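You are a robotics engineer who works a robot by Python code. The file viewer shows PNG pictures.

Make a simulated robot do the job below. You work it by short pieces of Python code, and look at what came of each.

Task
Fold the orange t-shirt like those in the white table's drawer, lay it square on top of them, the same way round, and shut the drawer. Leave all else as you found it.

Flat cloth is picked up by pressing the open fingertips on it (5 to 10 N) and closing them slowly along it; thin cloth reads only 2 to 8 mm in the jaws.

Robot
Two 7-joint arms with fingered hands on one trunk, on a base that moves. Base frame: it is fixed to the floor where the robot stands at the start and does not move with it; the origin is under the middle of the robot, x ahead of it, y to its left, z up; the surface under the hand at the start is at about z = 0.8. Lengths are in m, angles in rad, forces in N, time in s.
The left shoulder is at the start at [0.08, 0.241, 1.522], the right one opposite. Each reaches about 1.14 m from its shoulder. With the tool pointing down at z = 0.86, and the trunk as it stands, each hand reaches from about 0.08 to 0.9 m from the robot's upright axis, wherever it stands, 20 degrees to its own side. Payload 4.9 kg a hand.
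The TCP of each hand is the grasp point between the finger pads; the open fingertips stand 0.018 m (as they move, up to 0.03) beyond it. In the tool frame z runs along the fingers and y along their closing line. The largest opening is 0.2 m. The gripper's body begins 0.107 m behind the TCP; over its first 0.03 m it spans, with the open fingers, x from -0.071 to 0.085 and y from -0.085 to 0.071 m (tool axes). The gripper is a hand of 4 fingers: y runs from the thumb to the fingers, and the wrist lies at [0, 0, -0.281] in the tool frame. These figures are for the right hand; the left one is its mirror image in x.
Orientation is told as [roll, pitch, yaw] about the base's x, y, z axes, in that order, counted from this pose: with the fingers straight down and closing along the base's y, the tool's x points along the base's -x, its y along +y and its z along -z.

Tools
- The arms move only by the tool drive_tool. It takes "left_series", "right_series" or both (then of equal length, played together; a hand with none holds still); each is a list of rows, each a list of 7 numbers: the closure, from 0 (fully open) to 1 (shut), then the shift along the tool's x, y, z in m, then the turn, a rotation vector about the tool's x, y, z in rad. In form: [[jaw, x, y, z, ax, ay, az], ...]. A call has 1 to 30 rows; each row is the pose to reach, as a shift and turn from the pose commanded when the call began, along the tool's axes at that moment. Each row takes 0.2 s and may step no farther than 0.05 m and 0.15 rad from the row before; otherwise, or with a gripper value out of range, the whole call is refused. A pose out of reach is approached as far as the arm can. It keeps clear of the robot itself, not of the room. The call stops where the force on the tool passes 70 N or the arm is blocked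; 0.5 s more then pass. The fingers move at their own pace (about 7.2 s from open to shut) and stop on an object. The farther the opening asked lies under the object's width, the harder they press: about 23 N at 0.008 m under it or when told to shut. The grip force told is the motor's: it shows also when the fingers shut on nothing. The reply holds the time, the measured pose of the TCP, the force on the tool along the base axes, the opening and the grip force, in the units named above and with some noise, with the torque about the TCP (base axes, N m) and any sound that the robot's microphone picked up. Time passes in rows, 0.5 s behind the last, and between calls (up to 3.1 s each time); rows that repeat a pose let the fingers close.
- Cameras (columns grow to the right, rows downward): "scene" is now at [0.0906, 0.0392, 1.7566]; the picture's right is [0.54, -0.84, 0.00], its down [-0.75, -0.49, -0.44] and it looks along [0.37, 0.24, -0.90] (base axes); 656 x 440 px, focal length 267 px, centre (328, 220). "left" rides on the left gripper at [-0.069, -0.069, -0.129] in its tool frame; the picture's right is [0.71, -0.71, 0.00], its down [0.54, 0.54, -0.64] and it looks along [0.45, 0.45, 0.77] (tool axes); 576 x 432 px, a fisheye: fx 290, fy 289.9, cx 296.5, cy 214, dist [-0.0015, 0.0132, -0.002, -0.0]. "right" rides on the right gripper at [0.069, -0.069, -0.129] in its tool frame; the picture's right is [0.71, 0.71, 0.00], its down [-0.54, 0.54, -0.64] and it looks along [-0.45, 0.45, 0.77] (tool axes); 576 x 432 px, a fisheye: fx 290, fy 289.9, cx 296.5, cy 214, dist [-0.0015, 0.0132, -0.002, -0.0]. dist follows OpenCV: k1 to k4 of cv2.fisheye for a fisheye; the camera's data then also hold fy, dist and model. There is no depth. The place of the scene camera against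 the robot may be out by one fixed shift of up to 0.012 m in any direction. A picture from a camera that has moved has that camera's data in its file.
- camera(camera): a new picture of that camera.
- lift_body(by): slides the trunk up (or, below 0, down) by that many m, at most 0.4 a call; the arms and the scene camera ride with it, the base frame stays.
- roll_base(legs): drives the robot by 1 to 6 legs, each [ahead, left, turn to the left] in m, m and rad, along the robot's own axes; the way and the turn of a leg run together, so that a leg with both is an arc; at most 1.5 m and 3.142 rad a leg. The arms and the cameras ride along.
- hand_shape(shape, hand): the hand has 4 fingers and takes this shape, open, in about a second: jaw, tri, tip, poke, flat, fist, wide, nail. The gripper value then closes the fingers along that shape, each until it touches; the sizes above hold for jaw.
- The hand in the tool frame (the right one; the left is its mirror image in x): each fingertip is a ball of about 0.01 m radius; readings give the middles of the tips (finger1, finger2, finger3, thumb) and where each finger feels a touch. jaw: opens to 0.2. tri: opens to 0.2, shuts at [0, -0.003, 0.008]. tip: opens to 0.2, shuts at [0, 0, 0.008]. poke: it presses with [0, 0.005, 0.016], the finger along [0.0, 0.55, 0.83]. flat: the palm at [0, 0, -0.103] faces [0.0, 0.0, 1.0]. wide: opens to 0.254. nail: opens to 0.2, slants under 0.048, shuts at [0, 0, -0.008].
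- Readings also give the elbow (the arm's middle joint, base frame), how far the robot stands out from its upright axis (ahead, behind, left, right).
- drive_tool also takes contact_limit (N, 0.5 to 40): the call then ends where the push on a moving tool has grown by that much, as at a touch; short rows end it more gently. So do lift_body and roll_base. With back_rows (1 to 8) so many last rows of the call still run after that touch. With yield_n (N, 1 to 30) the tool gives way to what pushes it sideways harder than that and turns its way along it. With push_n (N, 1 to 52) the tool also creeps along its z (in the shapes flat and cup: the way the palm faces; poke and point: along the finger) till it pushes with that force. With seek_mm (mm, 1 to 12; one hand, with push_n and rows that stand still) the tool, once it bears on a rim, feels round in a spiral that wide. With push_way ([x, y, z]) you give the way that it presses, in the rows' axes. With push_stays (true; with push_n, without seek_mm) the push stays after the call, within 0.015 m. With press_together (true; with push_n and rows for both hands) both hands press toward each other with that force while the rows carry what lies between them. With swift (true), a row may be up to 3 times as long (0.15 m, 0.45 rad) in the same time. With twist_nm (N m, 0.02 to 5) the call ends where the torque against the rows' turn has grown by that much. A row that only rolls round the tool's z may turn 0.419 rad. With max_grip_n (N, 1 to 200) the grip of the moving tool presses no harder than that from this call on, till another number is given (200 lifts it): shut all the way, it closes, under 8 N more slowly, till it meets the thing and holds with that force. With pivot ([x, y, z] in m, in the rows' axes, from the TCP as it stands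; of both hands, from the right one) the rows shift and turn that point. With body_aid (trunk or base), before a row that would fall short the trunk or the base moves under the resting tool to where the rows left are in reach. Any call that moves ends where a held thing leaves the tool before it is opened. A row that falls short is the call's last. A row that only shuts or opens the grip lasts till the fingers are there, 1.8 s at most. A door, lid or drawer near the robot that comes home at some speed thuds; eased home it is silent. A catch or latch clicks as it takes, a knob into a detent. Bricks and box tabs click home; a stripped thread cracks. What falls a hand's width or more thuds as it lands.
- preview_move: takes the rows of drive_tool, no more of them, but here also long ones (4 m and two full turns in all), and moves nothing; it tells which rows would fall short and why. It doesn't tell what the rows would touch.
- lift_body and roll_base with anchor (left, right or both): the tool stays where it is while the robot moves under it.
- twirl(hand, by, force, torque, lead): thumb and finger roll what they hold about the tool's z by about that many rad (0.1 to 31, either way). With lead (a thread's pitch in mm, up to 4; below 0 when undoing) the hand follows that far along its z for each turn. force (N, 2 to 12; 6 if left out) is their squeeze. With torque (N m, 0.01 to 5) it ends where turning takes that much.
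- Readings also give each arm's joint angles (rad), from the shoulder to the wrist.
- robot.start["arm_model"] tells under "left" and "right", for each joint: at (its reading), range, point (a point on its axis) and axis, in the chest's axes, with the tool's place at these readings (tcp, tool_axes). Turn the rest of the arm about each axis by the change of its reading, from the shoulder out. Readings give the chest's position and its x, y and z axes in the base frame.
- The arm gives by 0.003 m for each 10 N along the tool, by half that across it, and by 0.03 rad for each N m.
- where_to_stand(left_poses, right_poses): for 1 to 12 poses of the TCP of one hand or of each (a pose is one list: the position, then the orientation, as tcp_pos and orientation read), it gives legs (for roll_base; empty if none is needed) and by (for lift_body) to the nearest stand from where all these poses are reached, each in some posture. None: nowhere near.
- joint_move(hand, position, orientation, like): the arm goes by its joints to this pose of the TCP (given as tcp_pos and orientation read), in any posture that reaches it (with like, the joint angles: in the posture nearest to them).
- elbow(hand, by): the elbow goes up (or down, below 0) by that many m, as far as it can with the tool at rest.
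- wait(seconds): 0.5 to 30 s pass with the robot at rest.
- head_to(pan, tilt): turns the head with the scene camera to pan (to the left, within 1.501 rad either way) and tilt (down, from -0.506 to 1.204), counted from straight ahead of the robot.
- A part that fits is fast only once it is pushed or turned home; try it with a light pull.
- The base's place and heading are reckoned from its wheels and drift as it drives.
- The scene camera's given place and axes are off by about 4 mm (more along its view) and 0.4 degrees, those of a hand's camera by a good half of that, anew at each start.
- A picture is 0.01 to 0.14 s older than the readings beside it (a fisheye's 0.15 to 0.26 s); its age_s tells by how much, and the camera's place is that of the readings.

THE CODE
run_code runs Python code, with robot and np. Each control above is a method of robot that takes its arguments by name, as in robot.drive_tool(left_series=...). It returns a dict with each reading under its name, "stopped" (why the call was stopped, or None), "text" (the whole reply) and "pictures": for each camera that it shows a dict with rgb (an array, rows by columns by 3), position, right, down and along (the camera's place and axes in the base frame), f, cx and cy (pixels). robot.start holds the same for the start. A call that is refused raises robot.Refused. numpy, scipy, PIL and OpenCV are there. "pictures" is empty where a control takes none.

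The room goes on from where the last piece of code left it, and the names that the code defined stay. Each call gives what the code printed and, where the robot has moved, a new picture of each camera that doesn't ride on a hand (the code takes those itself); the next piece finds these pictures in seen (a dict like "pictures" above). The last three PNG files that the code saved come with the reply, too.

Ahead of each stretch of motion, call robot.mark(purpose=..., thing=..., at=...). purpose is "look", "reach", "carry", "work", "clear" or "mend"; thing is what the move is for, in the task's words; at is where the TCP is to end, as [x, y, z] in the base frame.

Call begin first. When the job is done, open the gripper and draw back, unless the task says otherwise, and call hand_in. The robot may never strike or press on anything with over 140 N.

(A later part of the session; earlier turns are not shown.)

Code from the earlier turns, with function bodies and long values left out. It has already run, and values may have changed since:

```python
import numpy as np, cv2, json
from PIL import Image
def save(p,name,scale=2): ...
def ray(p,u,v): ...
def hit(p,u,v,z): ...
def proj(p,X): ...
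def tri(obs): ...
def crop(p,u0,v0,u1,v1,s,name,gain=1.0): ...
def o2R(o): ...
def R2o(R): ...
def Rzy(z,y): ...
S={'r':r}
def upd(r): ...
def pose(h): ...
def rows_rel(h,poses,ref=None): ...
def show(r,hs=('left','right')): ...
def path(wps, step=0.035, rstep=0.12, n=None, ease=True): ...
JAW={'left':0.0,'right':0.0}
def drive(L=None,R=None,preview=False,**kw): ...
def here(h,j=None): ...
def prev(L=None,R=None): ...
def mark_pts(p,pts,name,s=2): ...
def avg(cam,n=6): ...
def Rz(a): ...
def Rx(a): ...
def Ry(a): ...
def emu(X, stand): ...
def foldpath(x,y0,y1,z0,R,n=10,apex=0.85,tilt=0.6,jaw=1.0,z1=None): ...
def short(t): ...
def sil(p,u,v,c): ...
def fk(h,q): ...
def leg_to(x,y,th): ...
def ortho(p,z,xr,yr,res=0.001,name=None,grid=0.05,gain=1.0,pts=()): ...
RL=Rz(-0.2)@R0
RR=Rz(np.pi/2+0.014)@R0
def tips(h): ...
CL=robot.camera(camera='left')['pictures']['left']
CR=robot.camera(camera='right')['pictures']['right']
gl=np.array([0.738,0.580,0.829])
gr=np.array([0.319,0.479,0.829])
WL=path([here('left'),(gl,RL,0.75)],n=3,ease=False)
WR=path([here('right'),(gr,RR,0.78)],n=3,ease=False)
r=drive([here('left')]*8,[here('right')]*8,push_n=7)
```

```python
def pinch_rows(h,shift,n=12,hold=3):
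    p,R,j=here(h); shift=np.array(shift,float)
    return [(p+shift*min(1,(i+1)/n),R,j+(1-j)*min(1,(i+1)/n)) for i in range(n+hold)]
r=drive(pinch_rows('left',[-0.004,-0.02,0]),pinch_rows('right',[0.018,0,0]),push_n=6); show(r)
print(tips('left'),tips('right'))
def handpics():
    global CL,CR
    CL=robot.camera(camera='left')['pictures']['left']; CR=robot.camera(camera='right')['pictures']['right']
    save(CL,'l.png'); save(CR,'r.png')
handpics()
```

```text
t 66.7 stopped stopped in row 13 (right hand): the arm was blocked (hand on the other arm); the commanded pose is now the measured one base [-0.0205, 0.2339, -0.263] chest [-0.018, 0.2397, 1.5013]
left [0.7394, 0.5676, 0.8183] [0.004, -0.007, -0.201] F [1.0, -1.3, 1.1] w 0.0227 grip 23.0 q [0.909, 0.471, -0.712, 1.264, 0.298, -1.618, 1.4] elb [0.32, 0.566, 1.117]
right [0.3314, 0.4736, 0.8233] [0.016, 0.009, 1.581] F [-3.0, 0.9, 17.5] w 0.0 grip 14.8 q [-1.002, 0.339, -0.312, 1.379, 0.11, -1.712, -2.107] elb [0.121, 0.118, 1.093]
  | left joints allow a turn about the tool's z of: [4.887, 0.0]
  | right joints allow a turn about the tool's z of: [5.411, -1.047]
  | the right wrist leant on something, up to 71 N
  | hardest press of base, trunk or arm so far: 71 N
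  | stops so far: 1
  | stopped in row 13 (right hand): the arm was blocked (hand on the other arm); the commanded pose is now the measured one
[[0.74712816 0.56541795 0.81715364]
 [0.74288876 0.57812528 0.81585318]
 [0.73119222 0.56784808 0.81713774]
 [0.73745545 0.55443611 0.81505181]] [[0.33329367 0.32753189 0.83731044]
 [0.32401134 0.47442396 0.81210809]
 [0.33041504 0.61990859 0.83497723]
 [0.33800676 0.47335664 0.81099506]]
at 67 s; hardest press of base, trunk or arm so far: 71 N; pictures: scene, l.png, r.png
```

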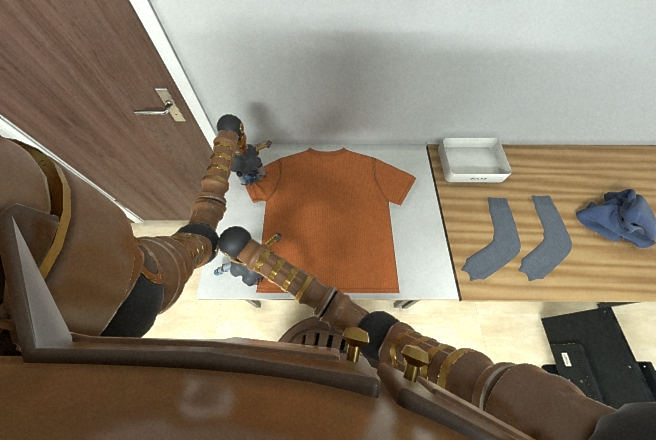

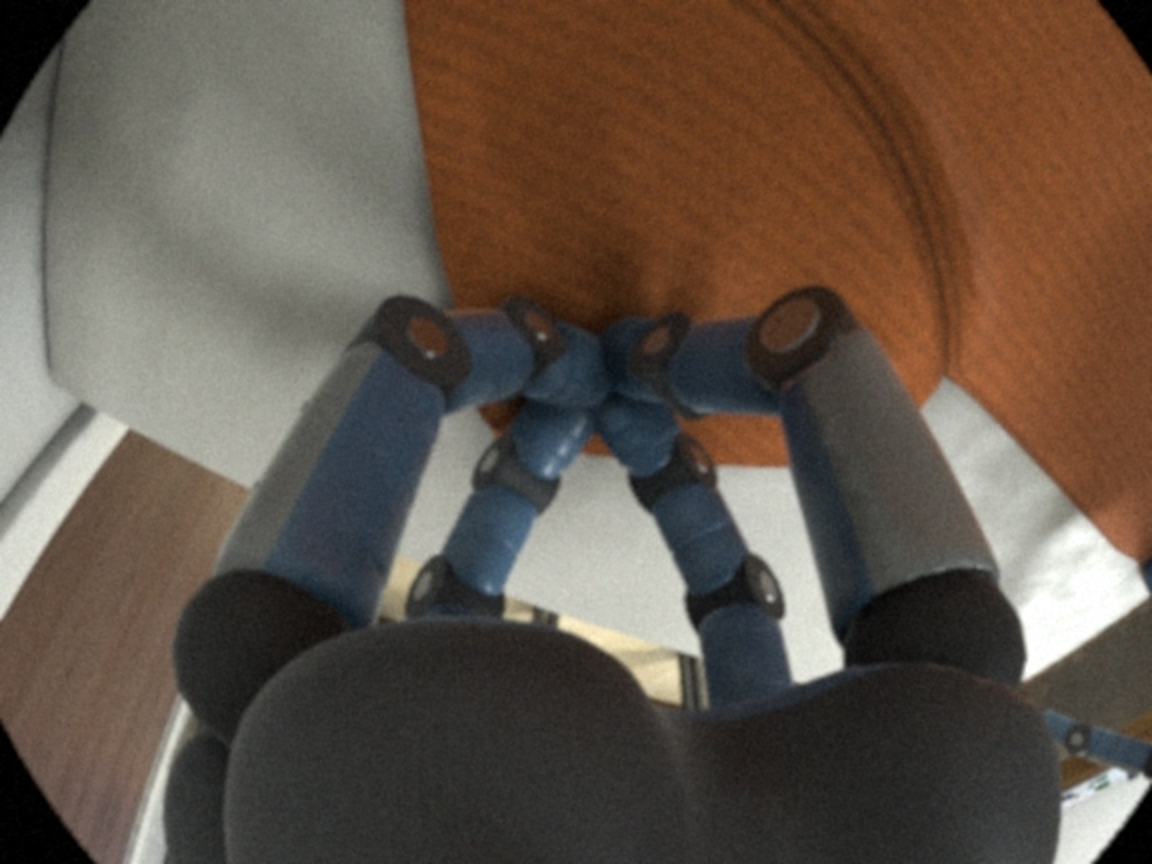

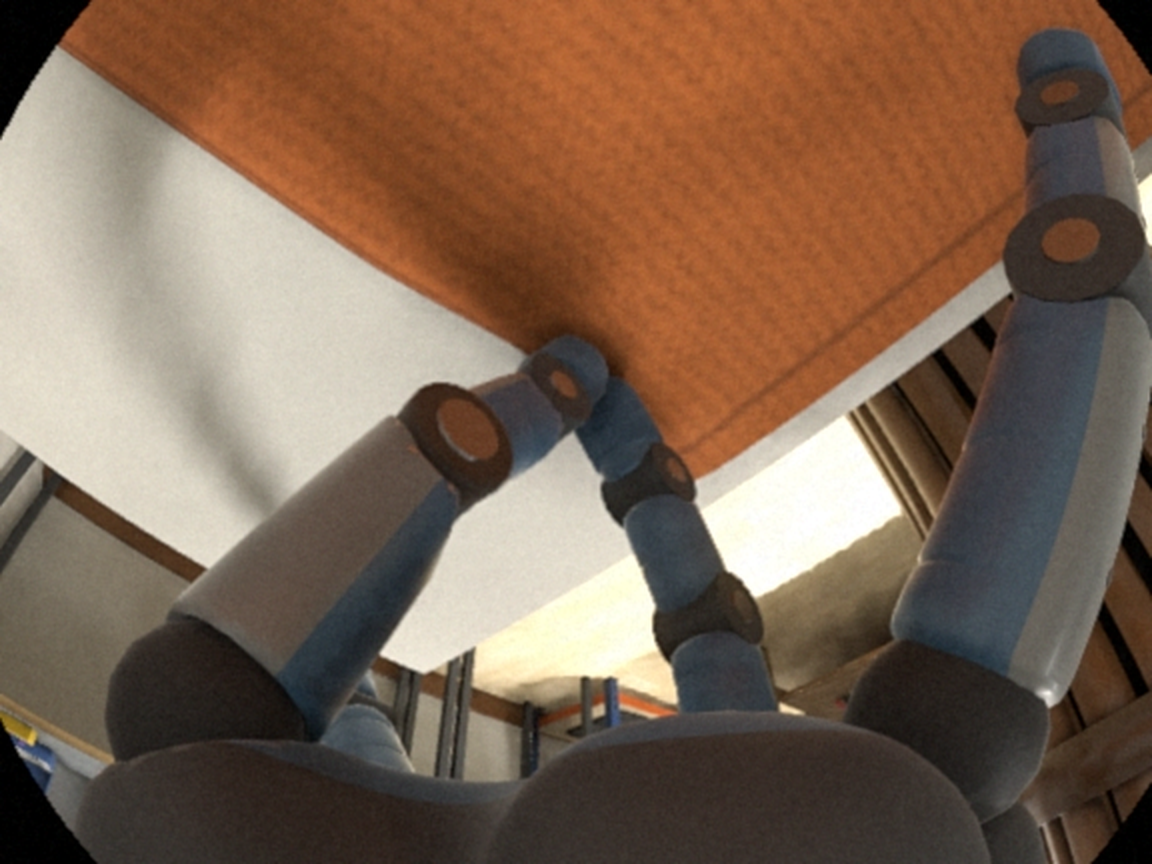

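```python
robot.mark(purpose="mend",thing="left elbow (part it from the right wrist)",at=list(map(float,pose('left')[0])))
r=upd(robot.elbow(hand='left',by=0.1)); show(r)
JAW['left']=1.0; JAW['right']=1.0
CL=avg('left',3); CR=avg('right',3)
print(tips('left'),tips('right'))
ortho(CL,0.803,(0.6,0.9),(0.4,0.7),res=0.0004,name='l.png',pts=tips('left'),grid=0.02,gain=1.5)
ortho(CR,0.803,(0.2,0.5),(0.3,0.6),res=0.0004,name='r.png',pts=tips('right'),grid=0.02,gain=1.2)
```

```text
t 68.8 stopped None base [-0.0205, 0.2339, -0.263] chest [-0.0171, 0.2405, 1.5012]
left [0.7386, 0.5662, 0.8176] [0.007, -0.007, -0.201] F [1.0, -0.9, 1.8] w 0.0222 grip 23.0 q [1.192, 0.899, -1.634, 1.271, 0.922, -1.33, 1.817] elb [0.361, 0.703, 1.221]
right [0.3328, 0.4748, 0.8225] [0.01, 0.009, 1.585] F [0.4, -1.7, 10.6] w 0.0 grip 23.2 q [-1.002, 0.339, -0.314, 1.377, 0.106, -1.71, -2.107] elb [0.121, 0.118, 1.093]
  | the left forearm leant on something, up to 25 N
  | hardest press of base, trunk or arm so far: 71 N
  | stops so far: 1
[[0.74464799 0.56375737 0.8156365 ]
 [0.74106892 0.57520923 0.81466944]
 [0.73039292 0.56645133 0.81643355]
 [0.73594442 0.55350645 0.81300852]] [[0.33488062 0.35845769 0.81634234]
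 [0.32448591 0.4756918  0.81247301]
 [0.33079868 0.59062819 0.81586042]
 [0.33651047 0.47456865 0.81316464]]
at 69 s; hardest press of base, trunk or arm so far: 71 N; pictures: scene, l.png, r.png
```

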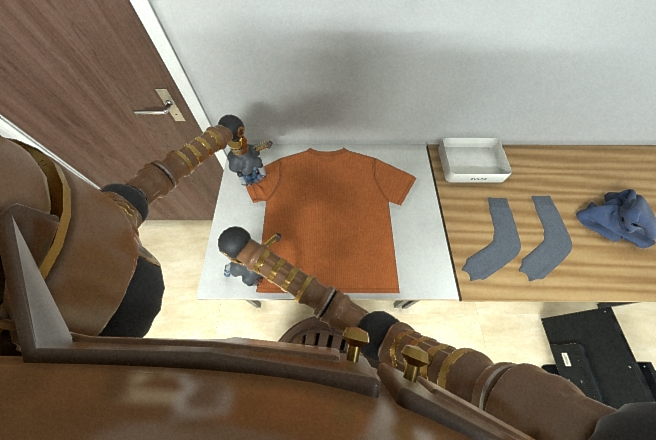

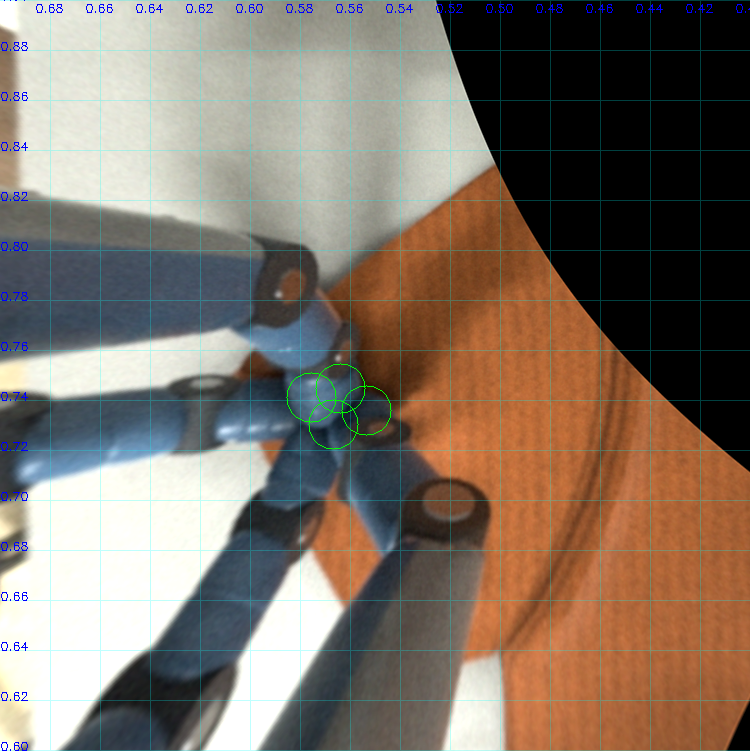

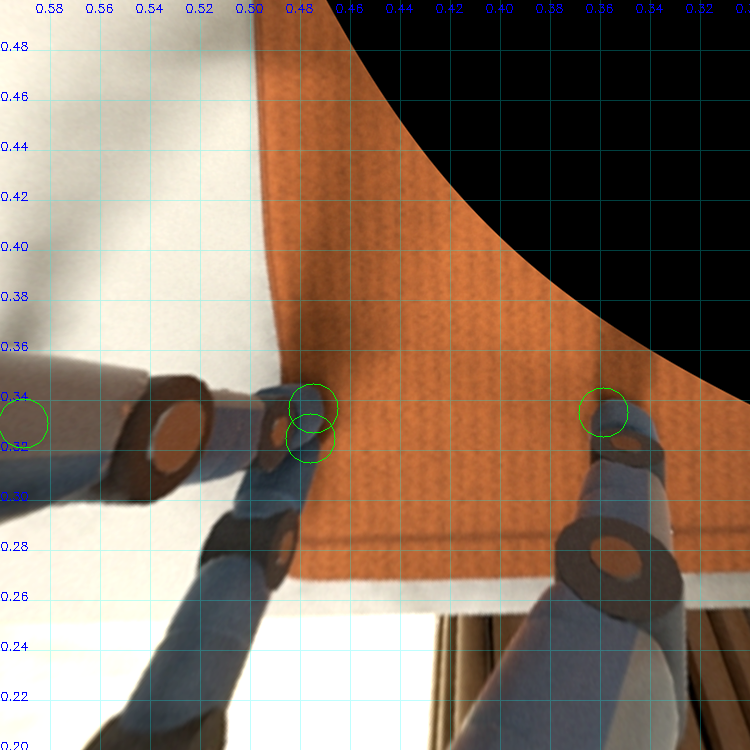

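```python
robot.mark(purpose="work",thing="orange t-shirt (fold the left side in)",at=[0.738,0.19,0.83])
pl,_=pose('left'); pr,_=pose('right')
WL=path([here('left'),(pl+[0,-0.012,0.035],RL,1.0)],n=4); WR=path([here('right'),(pr+[0,-0.008,0.028],RR,1.0)],n=4)
r=drive(WL,WR); show(r); handpics()
```

```text
t 70.1 stopped None base [-0.0205, 0.2339, -0.263] chest [-0.0163, 0.2411, 1.5016]
left [0.739, 0.5544, 0.8515] [0.002, 0.002, -0.201] F [-0.1, -1.0, -0.7] w 0.022 grip 23.1 q [1.199, 0.929, -1.625, 1.347, 0.942, -1.395, 1.861] elb [0.364, 0.711, 1.232]
right [0.3312, 0.4666, 0.847] [0.004, 0.002, 1.585] F [-1.2, 1.5, 0.2] w 0.0 grip 23.0 q [-0.986, 0.316, -0.318, 1.468, 0.099, -1.768, -2.114] elb [0.116, 0.11, 1.089]
  | left joints allow a turn about the tool's z of: [4.887, -1.396]
  | right joints allow a turn about the tool's z of: [5.411, -1.571]
  | hardest press of base, trunk or arm so far: 71 N
  | stops so far: 1
at 70 s; hardest press of base, trunk or arm so far: 71 N; pictures: scene, l.png, r.png
```

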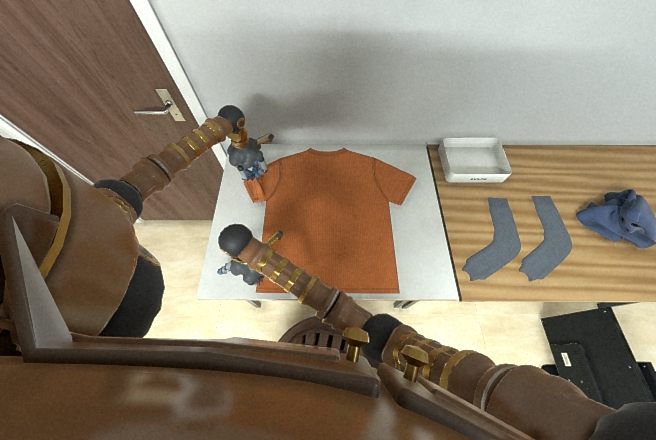

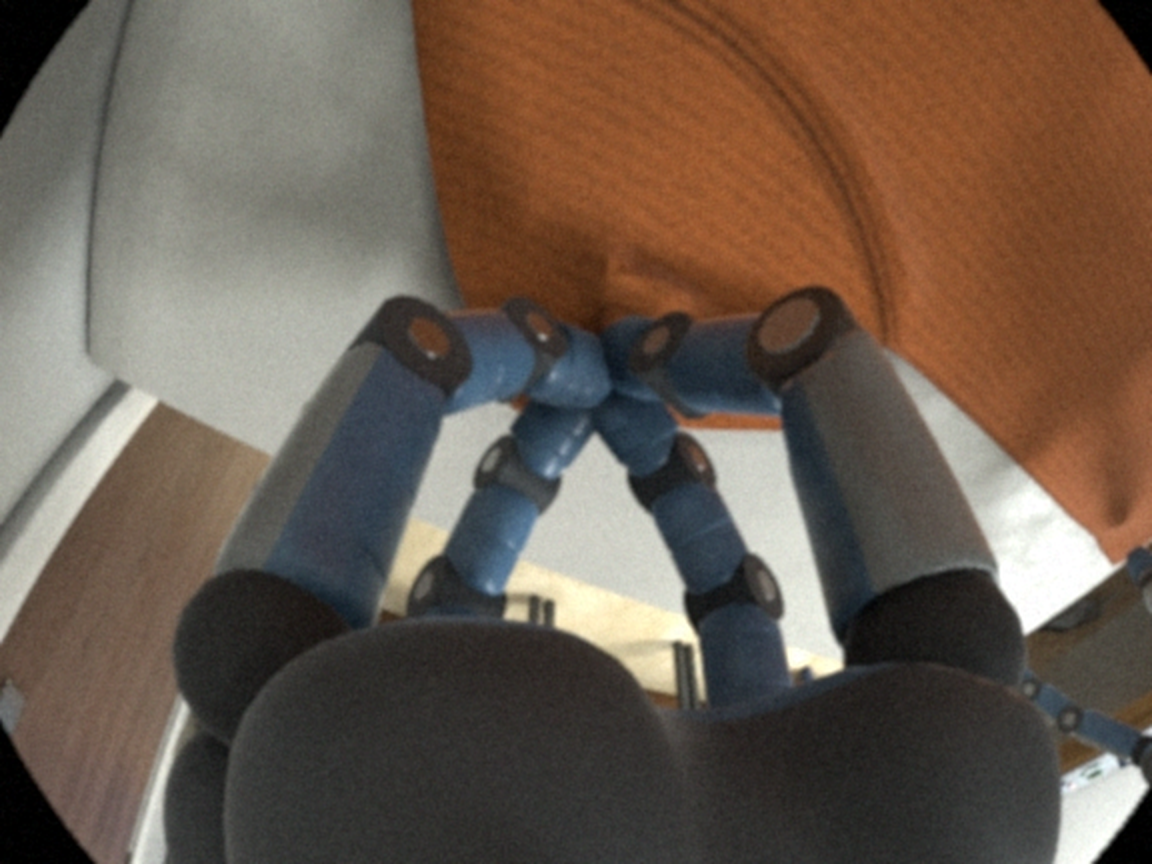

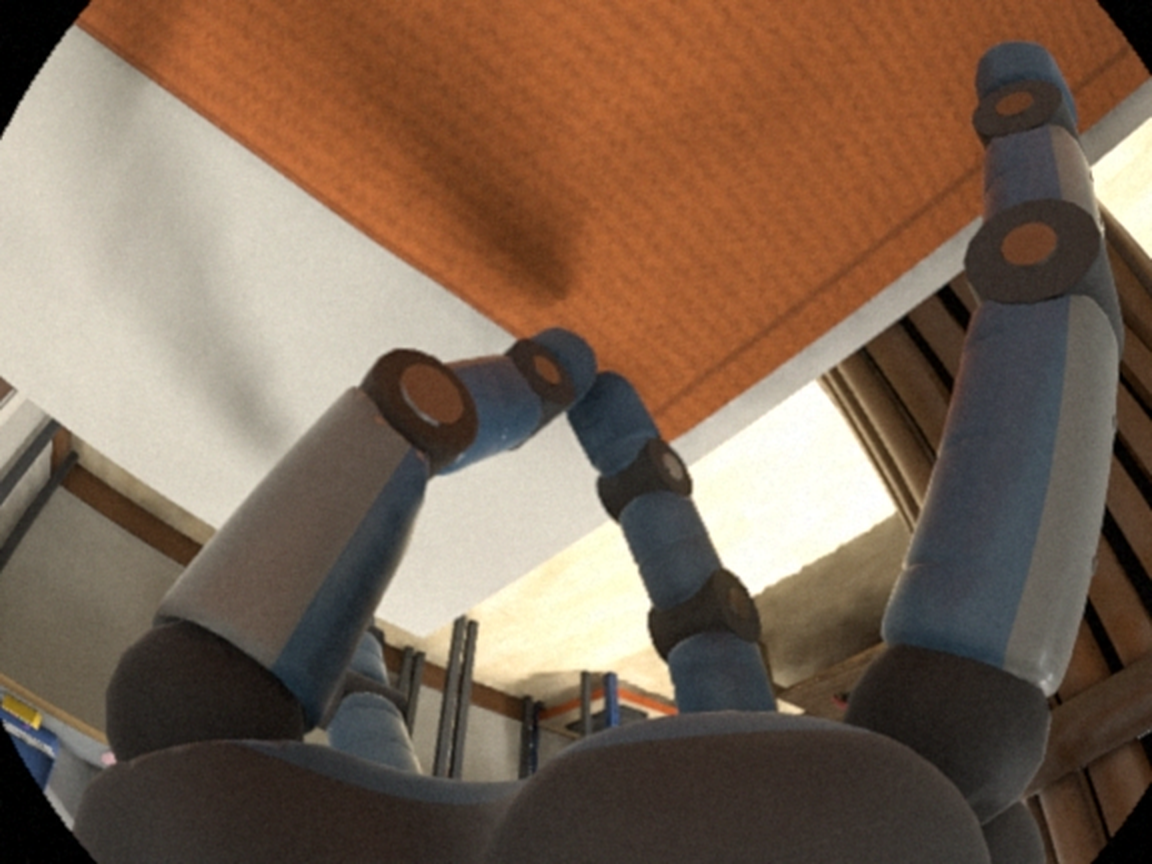

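```python
CL=avg('left',3); CR=avg('right',3); PS=avg('scene',6)
ortho(CL,0.803,(0.55,0.9),(0.35,0.7),res=0.0004,name='l.png',pts=tips('left'),grid=0.02,gain=1.5)
ortho(CR,0.803,(0.2,0.5),(0.3,0.6),res=0.0004,name='r.png',pts=tips('right'),grid=0.02,gain=1.2)
crop(PS,210,130,330,310,6,'c.png',gain=1.3)
print(tips('left'),tips('right'))
```

```text
[[0.74502843 0.55195113 0.84948481]
 [0.74144001 0.56340003 0.84851741]
 [0.73078186 0.55464794 0.8504134 ]
 [0.7362995  0.54169234 0.84697422]] [[0.3329222  0.33231859 0.85096936]
 [0.32294516 0.46756272 0.8369307 ]
 [0.32909706 0.60169149 0.85073056]
 [0.33945711 0.46699825 0.8374663 ]]
at 74 s; hardest press of base, trunk or arm so far: 71 N; pictures: l.png, r.png, c.png
```

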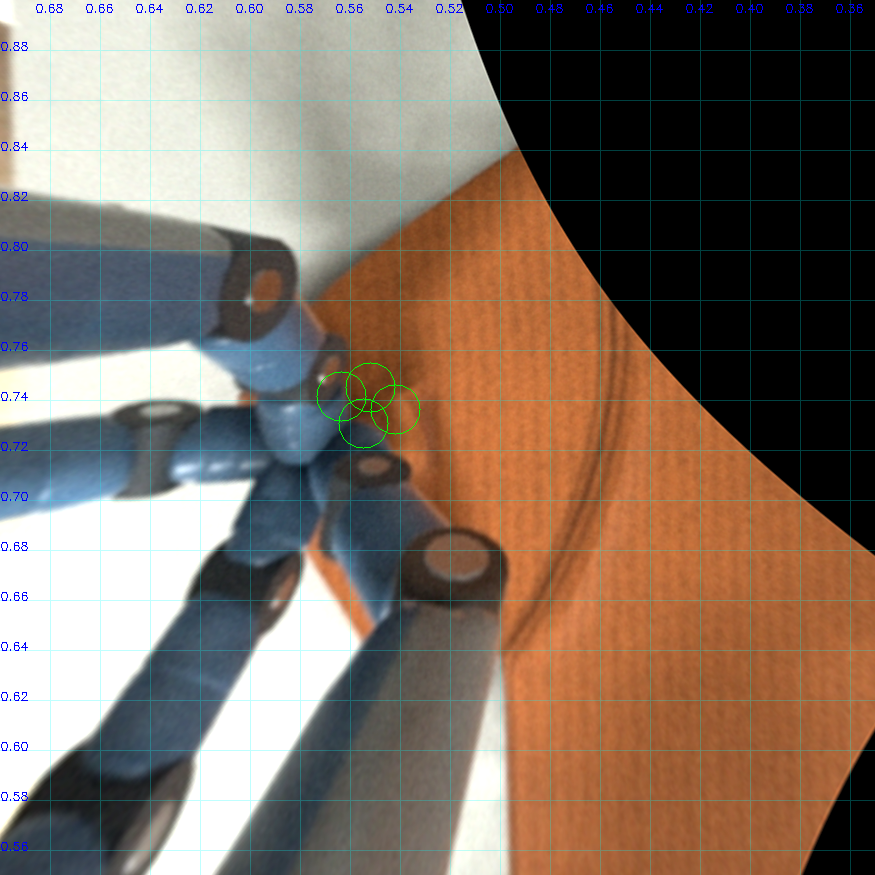

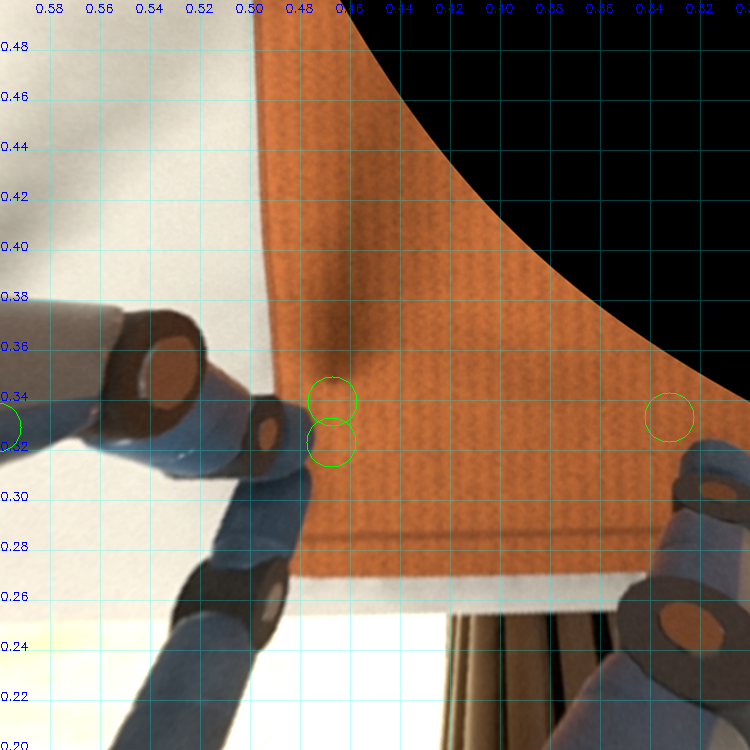

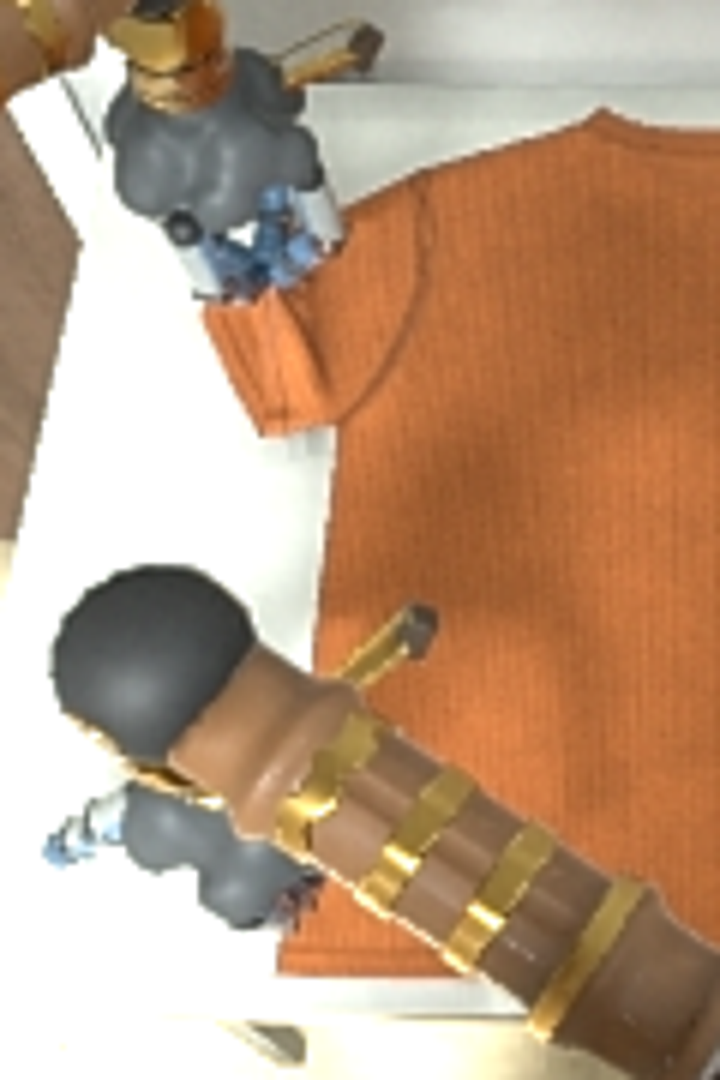

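```python
robot.mark(purpose="mend",thing="orange t-shirt (pinch the left hem corner again)",at=[0.35,0.473,0.82])
g=np.array([0.326,0.473,0.8215])
pr,_=pose('right')
WR=[(pr+(g+[0,0,0.006]-pr)*min(1,(i+1)/11),RR,0.70) for i in range(11)]+[(g,RR,0.70)]
r=drive(R=WR); show(r,['right'])
r=drive(R=[(g,RR,0.70)]*6,push_n=8); show(r,['right']); print(tips('right'))
p,R,j=here('right')
WR=[(p+np.array([0.018,0,0])*(i+1)/10,R,0.70+0.18*(i+1)/10) for i in range(10)]
r=drive(R=WR,push_n=8); show(r,['right']); print(tips('right'))
CR=avg('right',3); crop(CR,150,80,450,300,4,'r.png',gain=1.2)
ortho(CR,0.803,(0.2,0.5),(0.3,0.6),res=0.0004,name='r2.png',pts=tips('right'),grid=0.02,gain=1.2)
```

```text
t 77.4 stopped None base [-0.0205, 0.2339, -0.263] chest [-0.0164, 0.241, 1.5016]
right [0.3264, 0.4727, 0.8214] [-0.004, 0.003, 1.585] F [-1.1, 2.2, 2.1] w 0.061 grip 0.1 q [-0.997, 0.316, -0.328, 1.407, 0.094, -1.703, -2.098] elb [0.114, 0.112, 1.089]
  | right joints allow a turn about the tool's z of: [5.411, -1.047]
  | hardest press of base, trunk or arm so far: 71 N
  | stops so far: 1
t 78.9 stopped None base [-0.0205, 0.2339, -0.263] chest [-0.0168, 0.2406, 1.5016]
right [0.3266, 0.4737, 0.8205] [-0.004, -0.007, 1.583] F [0.1, 0.2, 8.3] w 0.0592 grip 0.0 q [-0.995, 0.314, -0.328, 1.408, 0.099, -1.693, -2.1] elb [0.114, 0.111, 1.088]
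  | left_mean force: [-0.23, -1.15, -0.32]
  | right_mean force: [0.25, -0.69, 7.02]
  | right joints allow a turn about the tool's z of: [5.411, -1.047]
  | hardest press of base, trunk or arm so far: 71 N
  | stops so far: 1
[[0.32812834 0.32782037 0.83247819]
 [0.28872524 0.47368715 0.81345143]
 [0.32436354 0.61968411 0.83522065]
 [0.3657325  0.47403598 0.81215527]]
t 80.2 stopped stopped in row 4 (right hand): the held thing left the tool; the commanded pose is now the measured one base [-0.0205, 0.2339, -0.263] chest [-0.0166, 0.2409, 1.5016]
right [0.3305, 0.473, 0.8171] [-0.004, -0.005, 1.583] F [0.3, 0.0, 1.3] w 0.0285 grip 17.8 q [-0.991, 0.318, -0.328, 1.395, 0.099, -1.686, -2.105] elb [0.115, 0.111, 1.089]
  | right joints allow a turn about the tool's z of: [5.411, -1.047]
  | hardest press of base, trunk or arm so far: 71 N
  | stops so far: 1
  | stopped in row 4 (right hand): the held thing left the tool; the commanded pose is now the measured one
[[0.33247389 0.33368245 0.82300457]
 [0.31650643 0.47242997 0.816942  ]
 [0.32805683 0.61323939 0.82569854]
 [0.34811116 0.47323058 0.81397046]]
at 81 s; hardest press of base, trunk or arm so far: 71 N; pictures: scene, r.png, r2.png
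```

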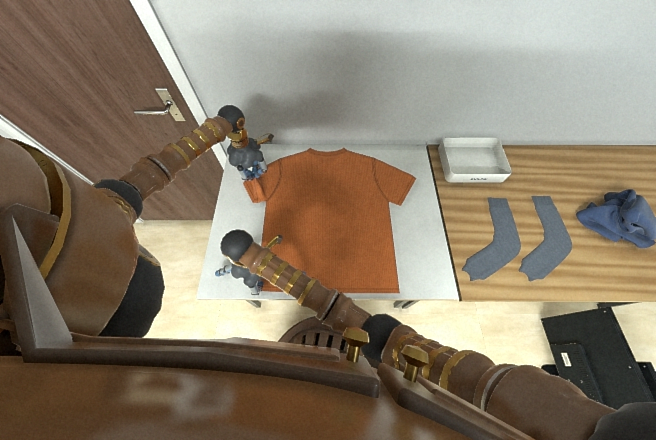

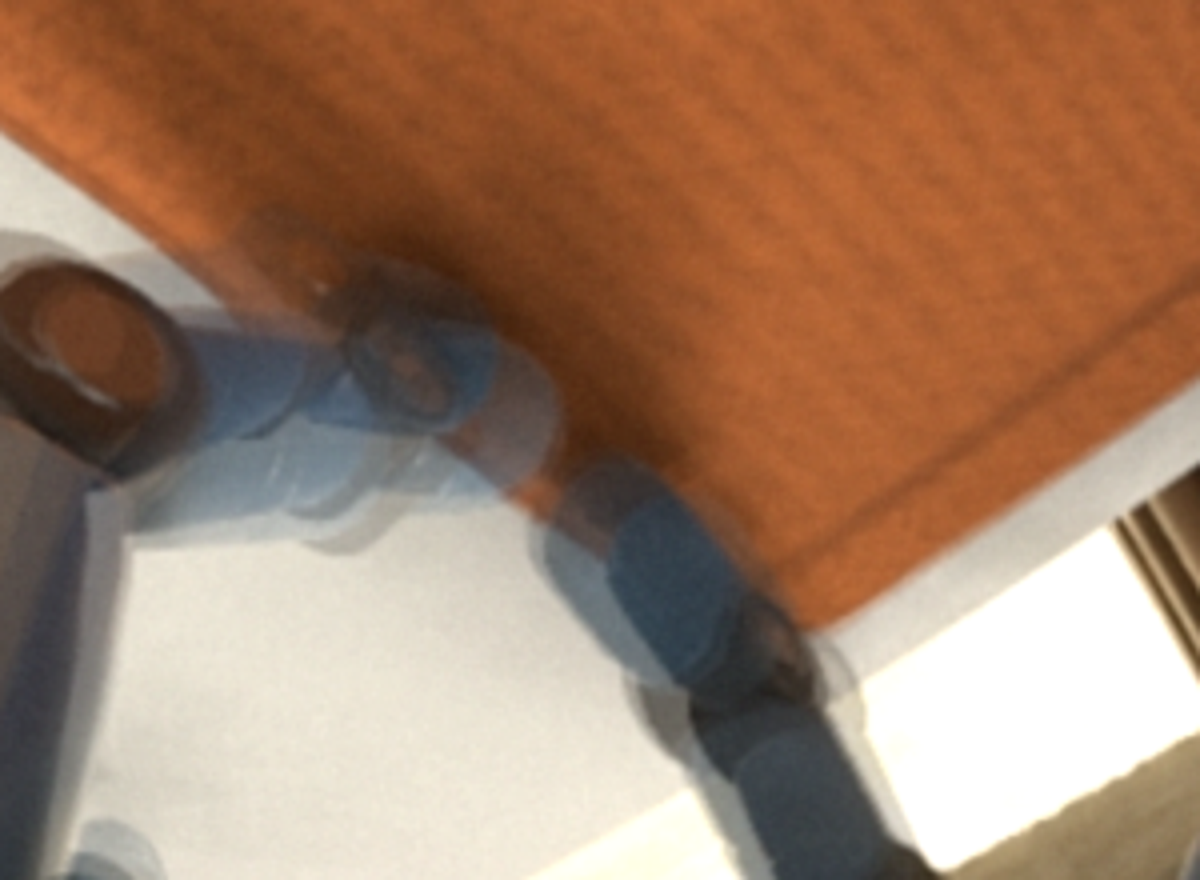

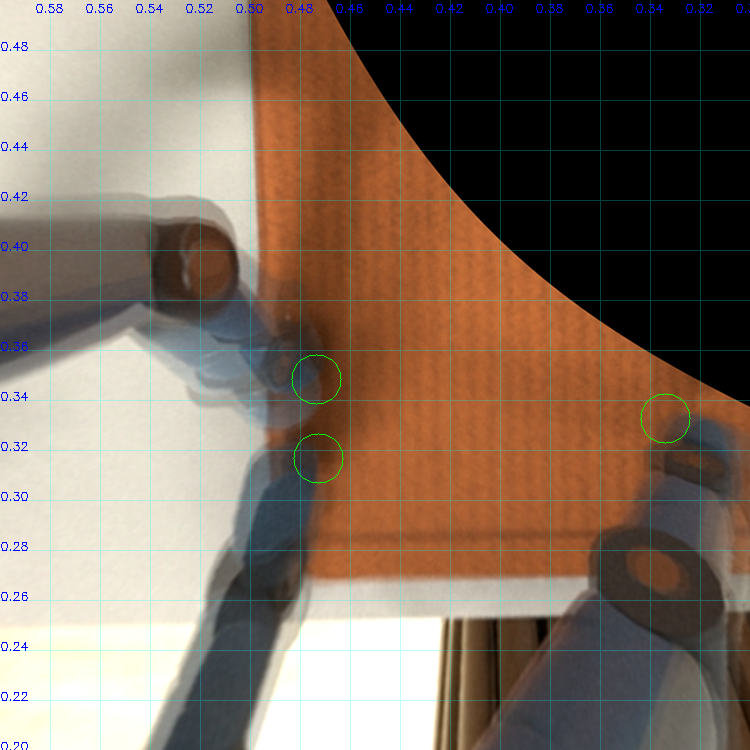

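```python
rr=robot.camera(camera='right'); print(rr['text']); upd(rr) if 'right_tcp_pos' in rr else None
CR=rr['pictures']['right']; crop(CR,150,80,450,300,4,'r.png',gain=1.2); print(tips('right'))
```

```text
taken
[[0.33247389 0.33368245 0.82300457]
 [0.31650643 0.47242997 0.816942  ]
 [0.32805683 0.61323939 0.82569854]
 [0.34811116 0.47323058 0.81397046]]
at 81 s; hardest press of base, trunk or arm so far: 71 N; pictures: r.png
```

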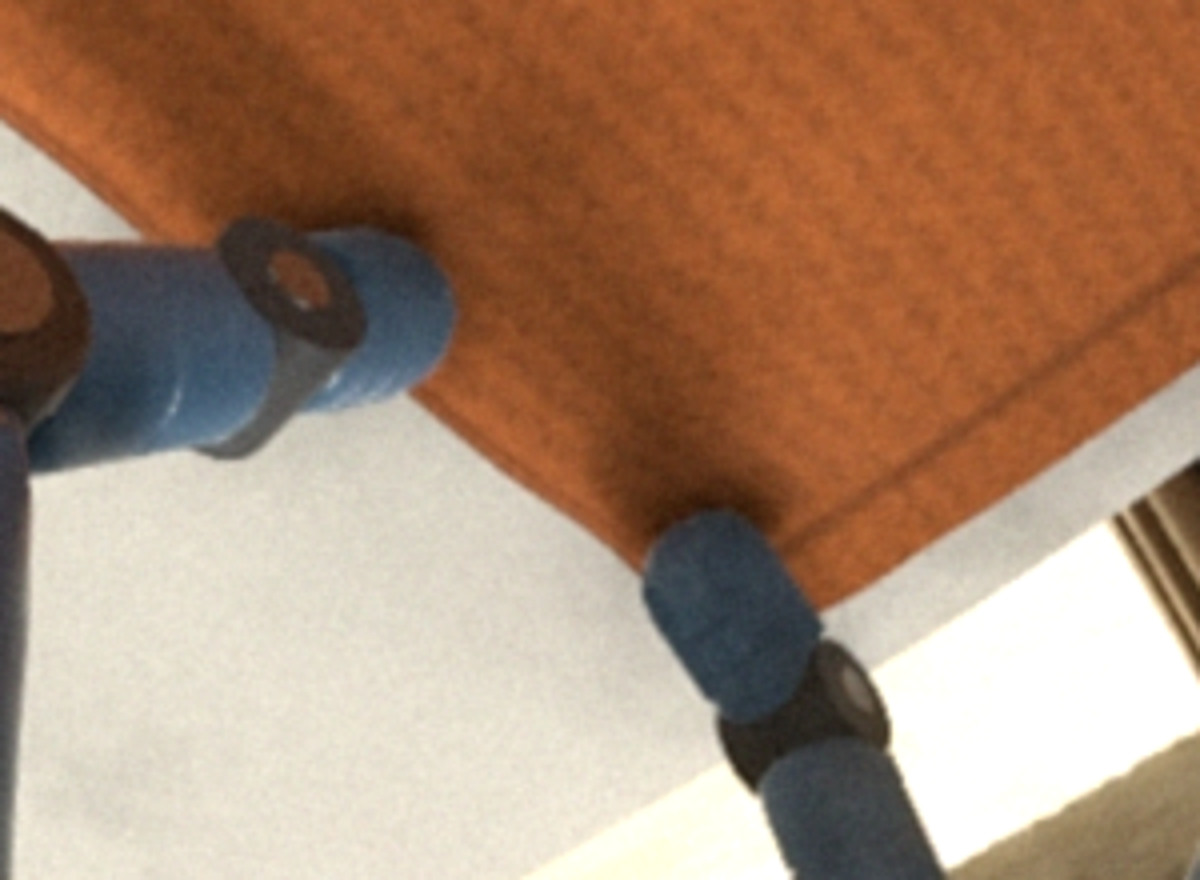

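```python
r=upd(robot.wait(seconds=0.5)); show(r,['right']); print(r['right_fingertips'])
A=avg('right',2)
p,R=pose('right'); j=1-r['right_width']/0.2
r=drive(R=[(p,R,j+0.03)]*3,max_grip_n=6); show(r,['right']); print(r['right_fingertips'])
B=avg('right',2)
def side(ps,box,s,name,gain=1.2):
    u0,v0,u1,v1=box
    im=np.concatenate([np.clip(p['rgb'][v0:v1,u0:u1]*float(gain),0,255).astype(np.uint8) for p in ps],1)
    Image.fromarray(cv2.resize(im,None,fx=s,fy=s,interpolation=cv2.INTER_CUBIC)).save(name)
side([A,B],(210,110,410,290),4,'r.png')
```

```text
t 81.8 stopped None base [-0.0205, 0.2339, -0.263] chest [-0.0166, 0.2407, 1.5016]
right [0.3315, 0.4735, 0.8199] [-0.002, -0.007, 1.583] F [0.0, 1.1, 9.4] w 0.0485 grip 0.2 q [-0.991, 0.319, -0.326, 1.398, 0.101, -1.689, -2.107] elb [0.116, 0.112, 1.09]
  | left_mean force: [0.54, -1.49, 0.11]
  | right_mean force: [0.62, 1.53, 8.83]
  | hardest press of base, trunk or arm so far: 71 N
  | stops so far: 1
[[0.1465, -0.0003, -0.0132], [-0.0003, 0.0322, 0.0082], [-0.1455, 0.0007, -0.0142], [-0.0005, -0.033, 0.0063]]
t 84.7 stopped None base [-0.0205, 0.2339, -0.263] chest [-0.0167, 0.2406, 1.5016]
right [0.3314, 0.4735, 0.8206] [0.0, -0.007, 1.585] F [-1.1, 1.3, 11.0] w 0.0455 grip 0.0 q [-0.991, 0.321, -0.326, 1.398, 0.103, -1.693, -2.107] elb [0.117, 0.112, 1.09]
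  | left_mean force: [0.39, -1.45, 0.02]
  | right_mean force: [-0.46, 0.37, 10.64]
  | right joints allow a turn about the tool's z of: [5.411, -1.047]
  | hardest press of base, trunk or arm so far: 71 N
  | stops so far: 1
[[0.1465, -0.0003, -0.0132], [-0.0007, 0.0332, 0.0088], [-0.1455, 0.0007, -0.0142], [-0.0004, -0.0329, 0.0084]]
at 85 s; hardest press of base, trunk or arm so far: 71 N; pictures: scene, r.png
```

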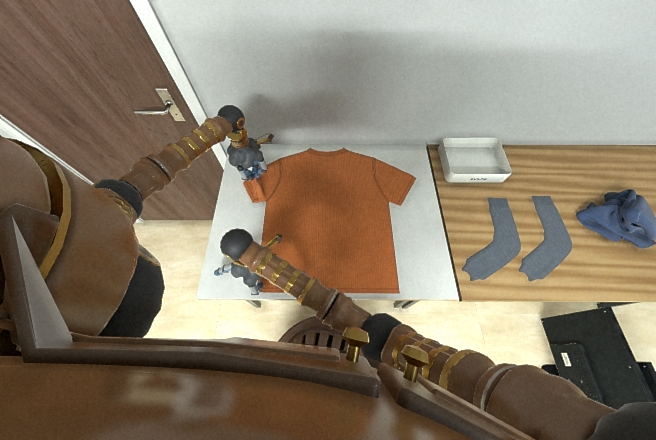

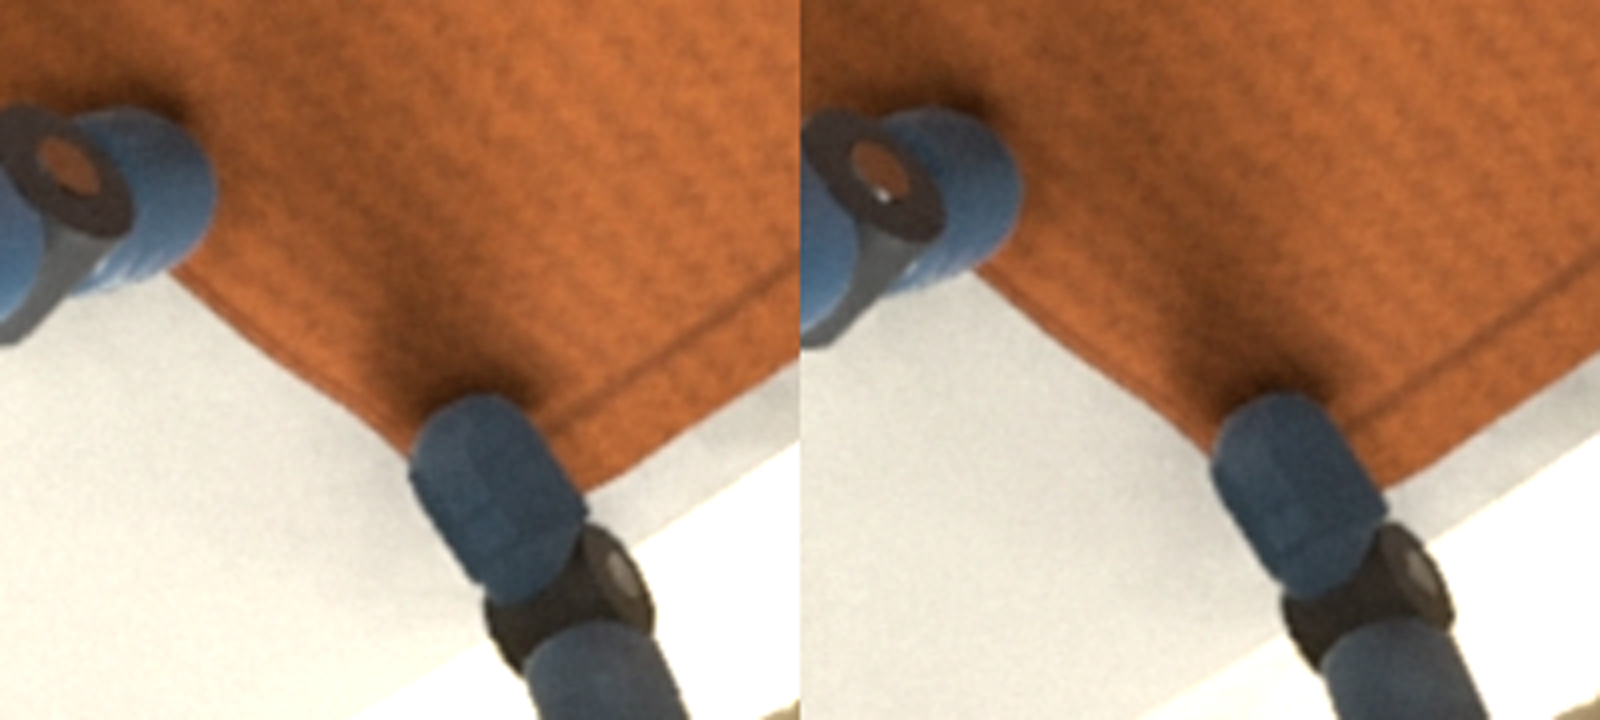

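```python
p,R=pose('right')
r=drive(R=[(p,R,0.9)]*5,max_grip_n=6); show(r,['right']); print(r['right_fingertips'])
A=robot.camera(camera='right')['pictures']['right']
r=upd(robot.wait(seconds=0.5)); show(r,['right']); print(r['right_fingertips'])
B=robot.camera(camera='right')['pictures']['right']
side([A,B],(210,110,410,290),4,'r.png')
```

```text
t 90.9 stopped None base [-0.0205, 0.2339, -0.263] chest [-0.0168, 0.2407, 1.5016]
right [0.3313, 0.4737, 0.8203] [-0.003, -0.007, 1.583] F [0.8, 0.5, 10.1] w 0.047 grip 0.0 q [-0.991, 0.321, -0.326, 1.398, 0.101, -1.691, -2.105] elb [0.116, 0.112, 1.09]
  | left_mean force: [0.41, -1.36, -0.06]
  | right_mean force: [0.4, 1.28, 10.11]
  | right joints allow a turn about the tool's z of: [5.411, -1.047]
  | hardest press of base, trunk or arm so far: 71 N
  | stops so far: 1
[[0.1465, -0.0003, -0.0132], [-0.0007, 0.0332, 0.0088], [-0.1455, 0.0007, -0.0142], [-0.0004, -0.0329, 0.0084]]
t 91.4 stopped None base [-0.0205, 0.2339, -0.263] chest [-0.0168, 0.2406, 1.5016]
right [0.3312, 0.4737, 0.8204] [-0.002, -0.007, 1.583] F [1.0, 0.8, 10.2] w 0.046 grip 0.2 q [-0.991, 0.321, -0.326, 1.398, 0.103, -1.691, -2.105] elb [0.117, 0.112, 1.09]
  | left_mean force: [0.13, -1.51, 0.0]
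  | right_mean force: [0.81, 0.79, 10.04]
  | hardest press of base, trunk or arm so far: 71 N
  | stops so far: 1
[[0.1465, -0.0003, -0.0132], [-0.0002, 0.0317, 0.0077], [-0.1455, 0.0007, -0.0142], [-0.0004, -0.0329, 0.0084]]
at 91 s; hardest press of base, trunk or arm so far: 71 N; pictures: scene, r.png
```

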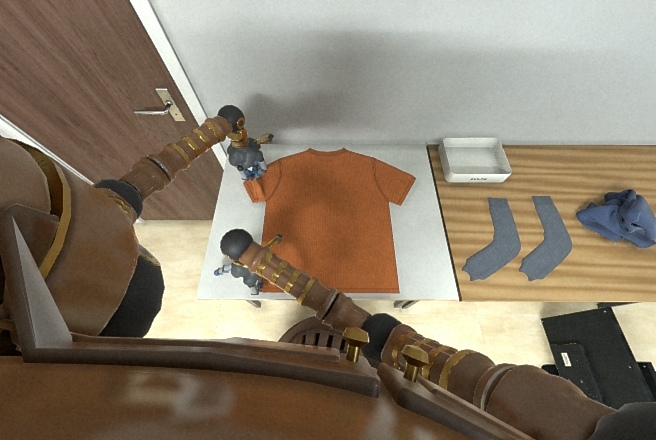

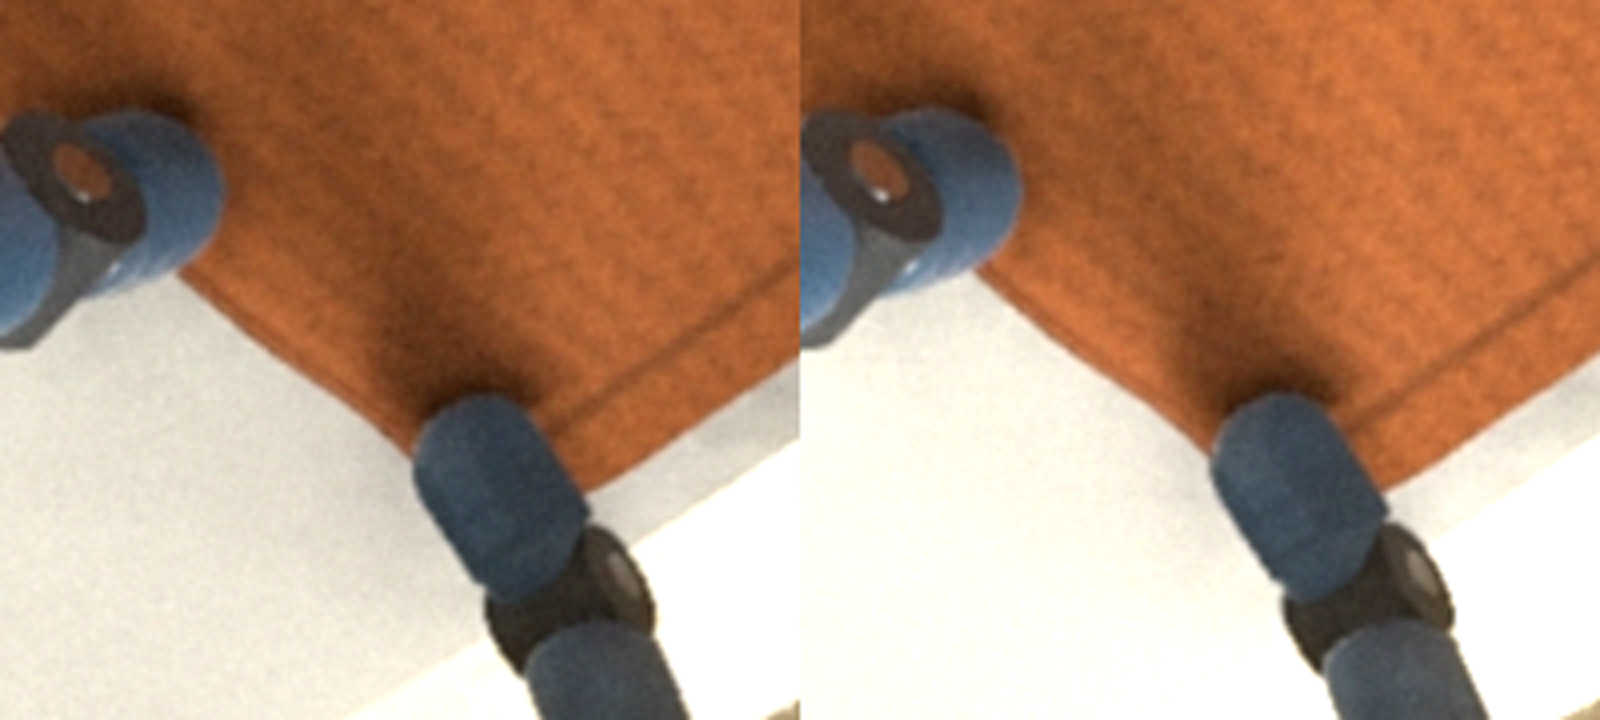

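```python
p,R=pose('right')
r=drive(R=[(p+[0,0,0.002],R,0.77)]*2,max_grip_n=200); show(r,['right']); print(r['right_fingertips'])
p,R=pose('right')
r=drive(R=[(p,R,0.9)]); show(r,['right']); print(r['right_fingertips'])
A=robot.camera(camera='right')['pictures']['right']
r=upd(robot.wait(seconds=0.5)); show(r,['right']); print(r['right_fingertips'])
B=robot.camera(camera='right')['pictures']['right']
side([A,B],(210,110,410,290),4,'r.png')
```

```text
t 91.9 stopped None base [-0.0205, 0.2339, -0.263] chest [-0.0165, 0.2409, 1.5015]
right [0.3311, 0.4738, 0.8209] [-0.002, -0.007, 1.583] F [0.7, 0.2, 7.3] w 0.0455 grip 0.1 q [-0.991, 0.321, -0.326, 1.4, 0.103, -1.693, -2.105] elb [0.116, 0.112, 1.09]
  | right joints allow a turn about the tool's z of: [5.411, -1.047]
  | hardest press of base, trunk or arm so far: 71 N
  | stops so far: 1
[[0.1465, -0.0003, -0.0132], [0.0001, 0.0335, 0.0098], [-0.1455, 0.0007, -0.0142], [-0.0004, -0.0329, 0.0084]]
t 92.6 stopped None base [-0.0205, 0.2339, -0.263] chest [-0.0164, 0.241, 1.5014]
right [0.3305, 0.4733, 0.8187] [-0.002, -0.005, 1.583] F [-0.6, -0.5, 1.6] w 0.028 grip 21.5 q [-0.991, 0.319, -0.328, 1.396, 0.101, -1.689, -2.105] elb [0.116, 0.112, 1.089]
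  | left_mean force: [0.27, -1.46, -0.18]
  | right_mean force: [0.24, 0.2, 6.33]
  | right joints allow a turn about the tool's z of: [5.411, -1.047]
  | hardest press of base, trunk or arm so far: 71 N
  | stops so far: 1
[[0.144, 0.0003, -0.0105], [-0.0001, 0.0119, 0.0018], [-0.1441, 0.0002, -0.0102], [-0.0005, -0.017, 0.0036]]
t 93.4 stopped None base [-0.0205, 0.2339, -0.263] chest [-0.0164, 0.241, 1.5016]
right [0.3304, 0.4734, 0.8187] [-0.003, -0.005, 1.583] F [0.3, -0.8, 1.4] w 0.019 grip 4.8 q [-0.991, 0.319, -0.328, 1.398, 0.099, -1.689, -2.105] elb [0.116, 0.112, 1.089]
  | left_mean force: [0.46, -1.27, -0.32]
  | right_mean force: [0.45, -0.58, 1.39]
  | hardest press of base, trunk or arm so far: 71 N
  | stops so far: 1
[[0.1245, 0.0004, 0.0018], [0.0004, 0.0078, 0.0019], [-0.1245, 0.0002, 0.0024], [-0.0002, -0.0128, 0.0044]]
at 94 s; hardest press of base, trunk or arm so far: 71 N; pictures: scene, r.png
```

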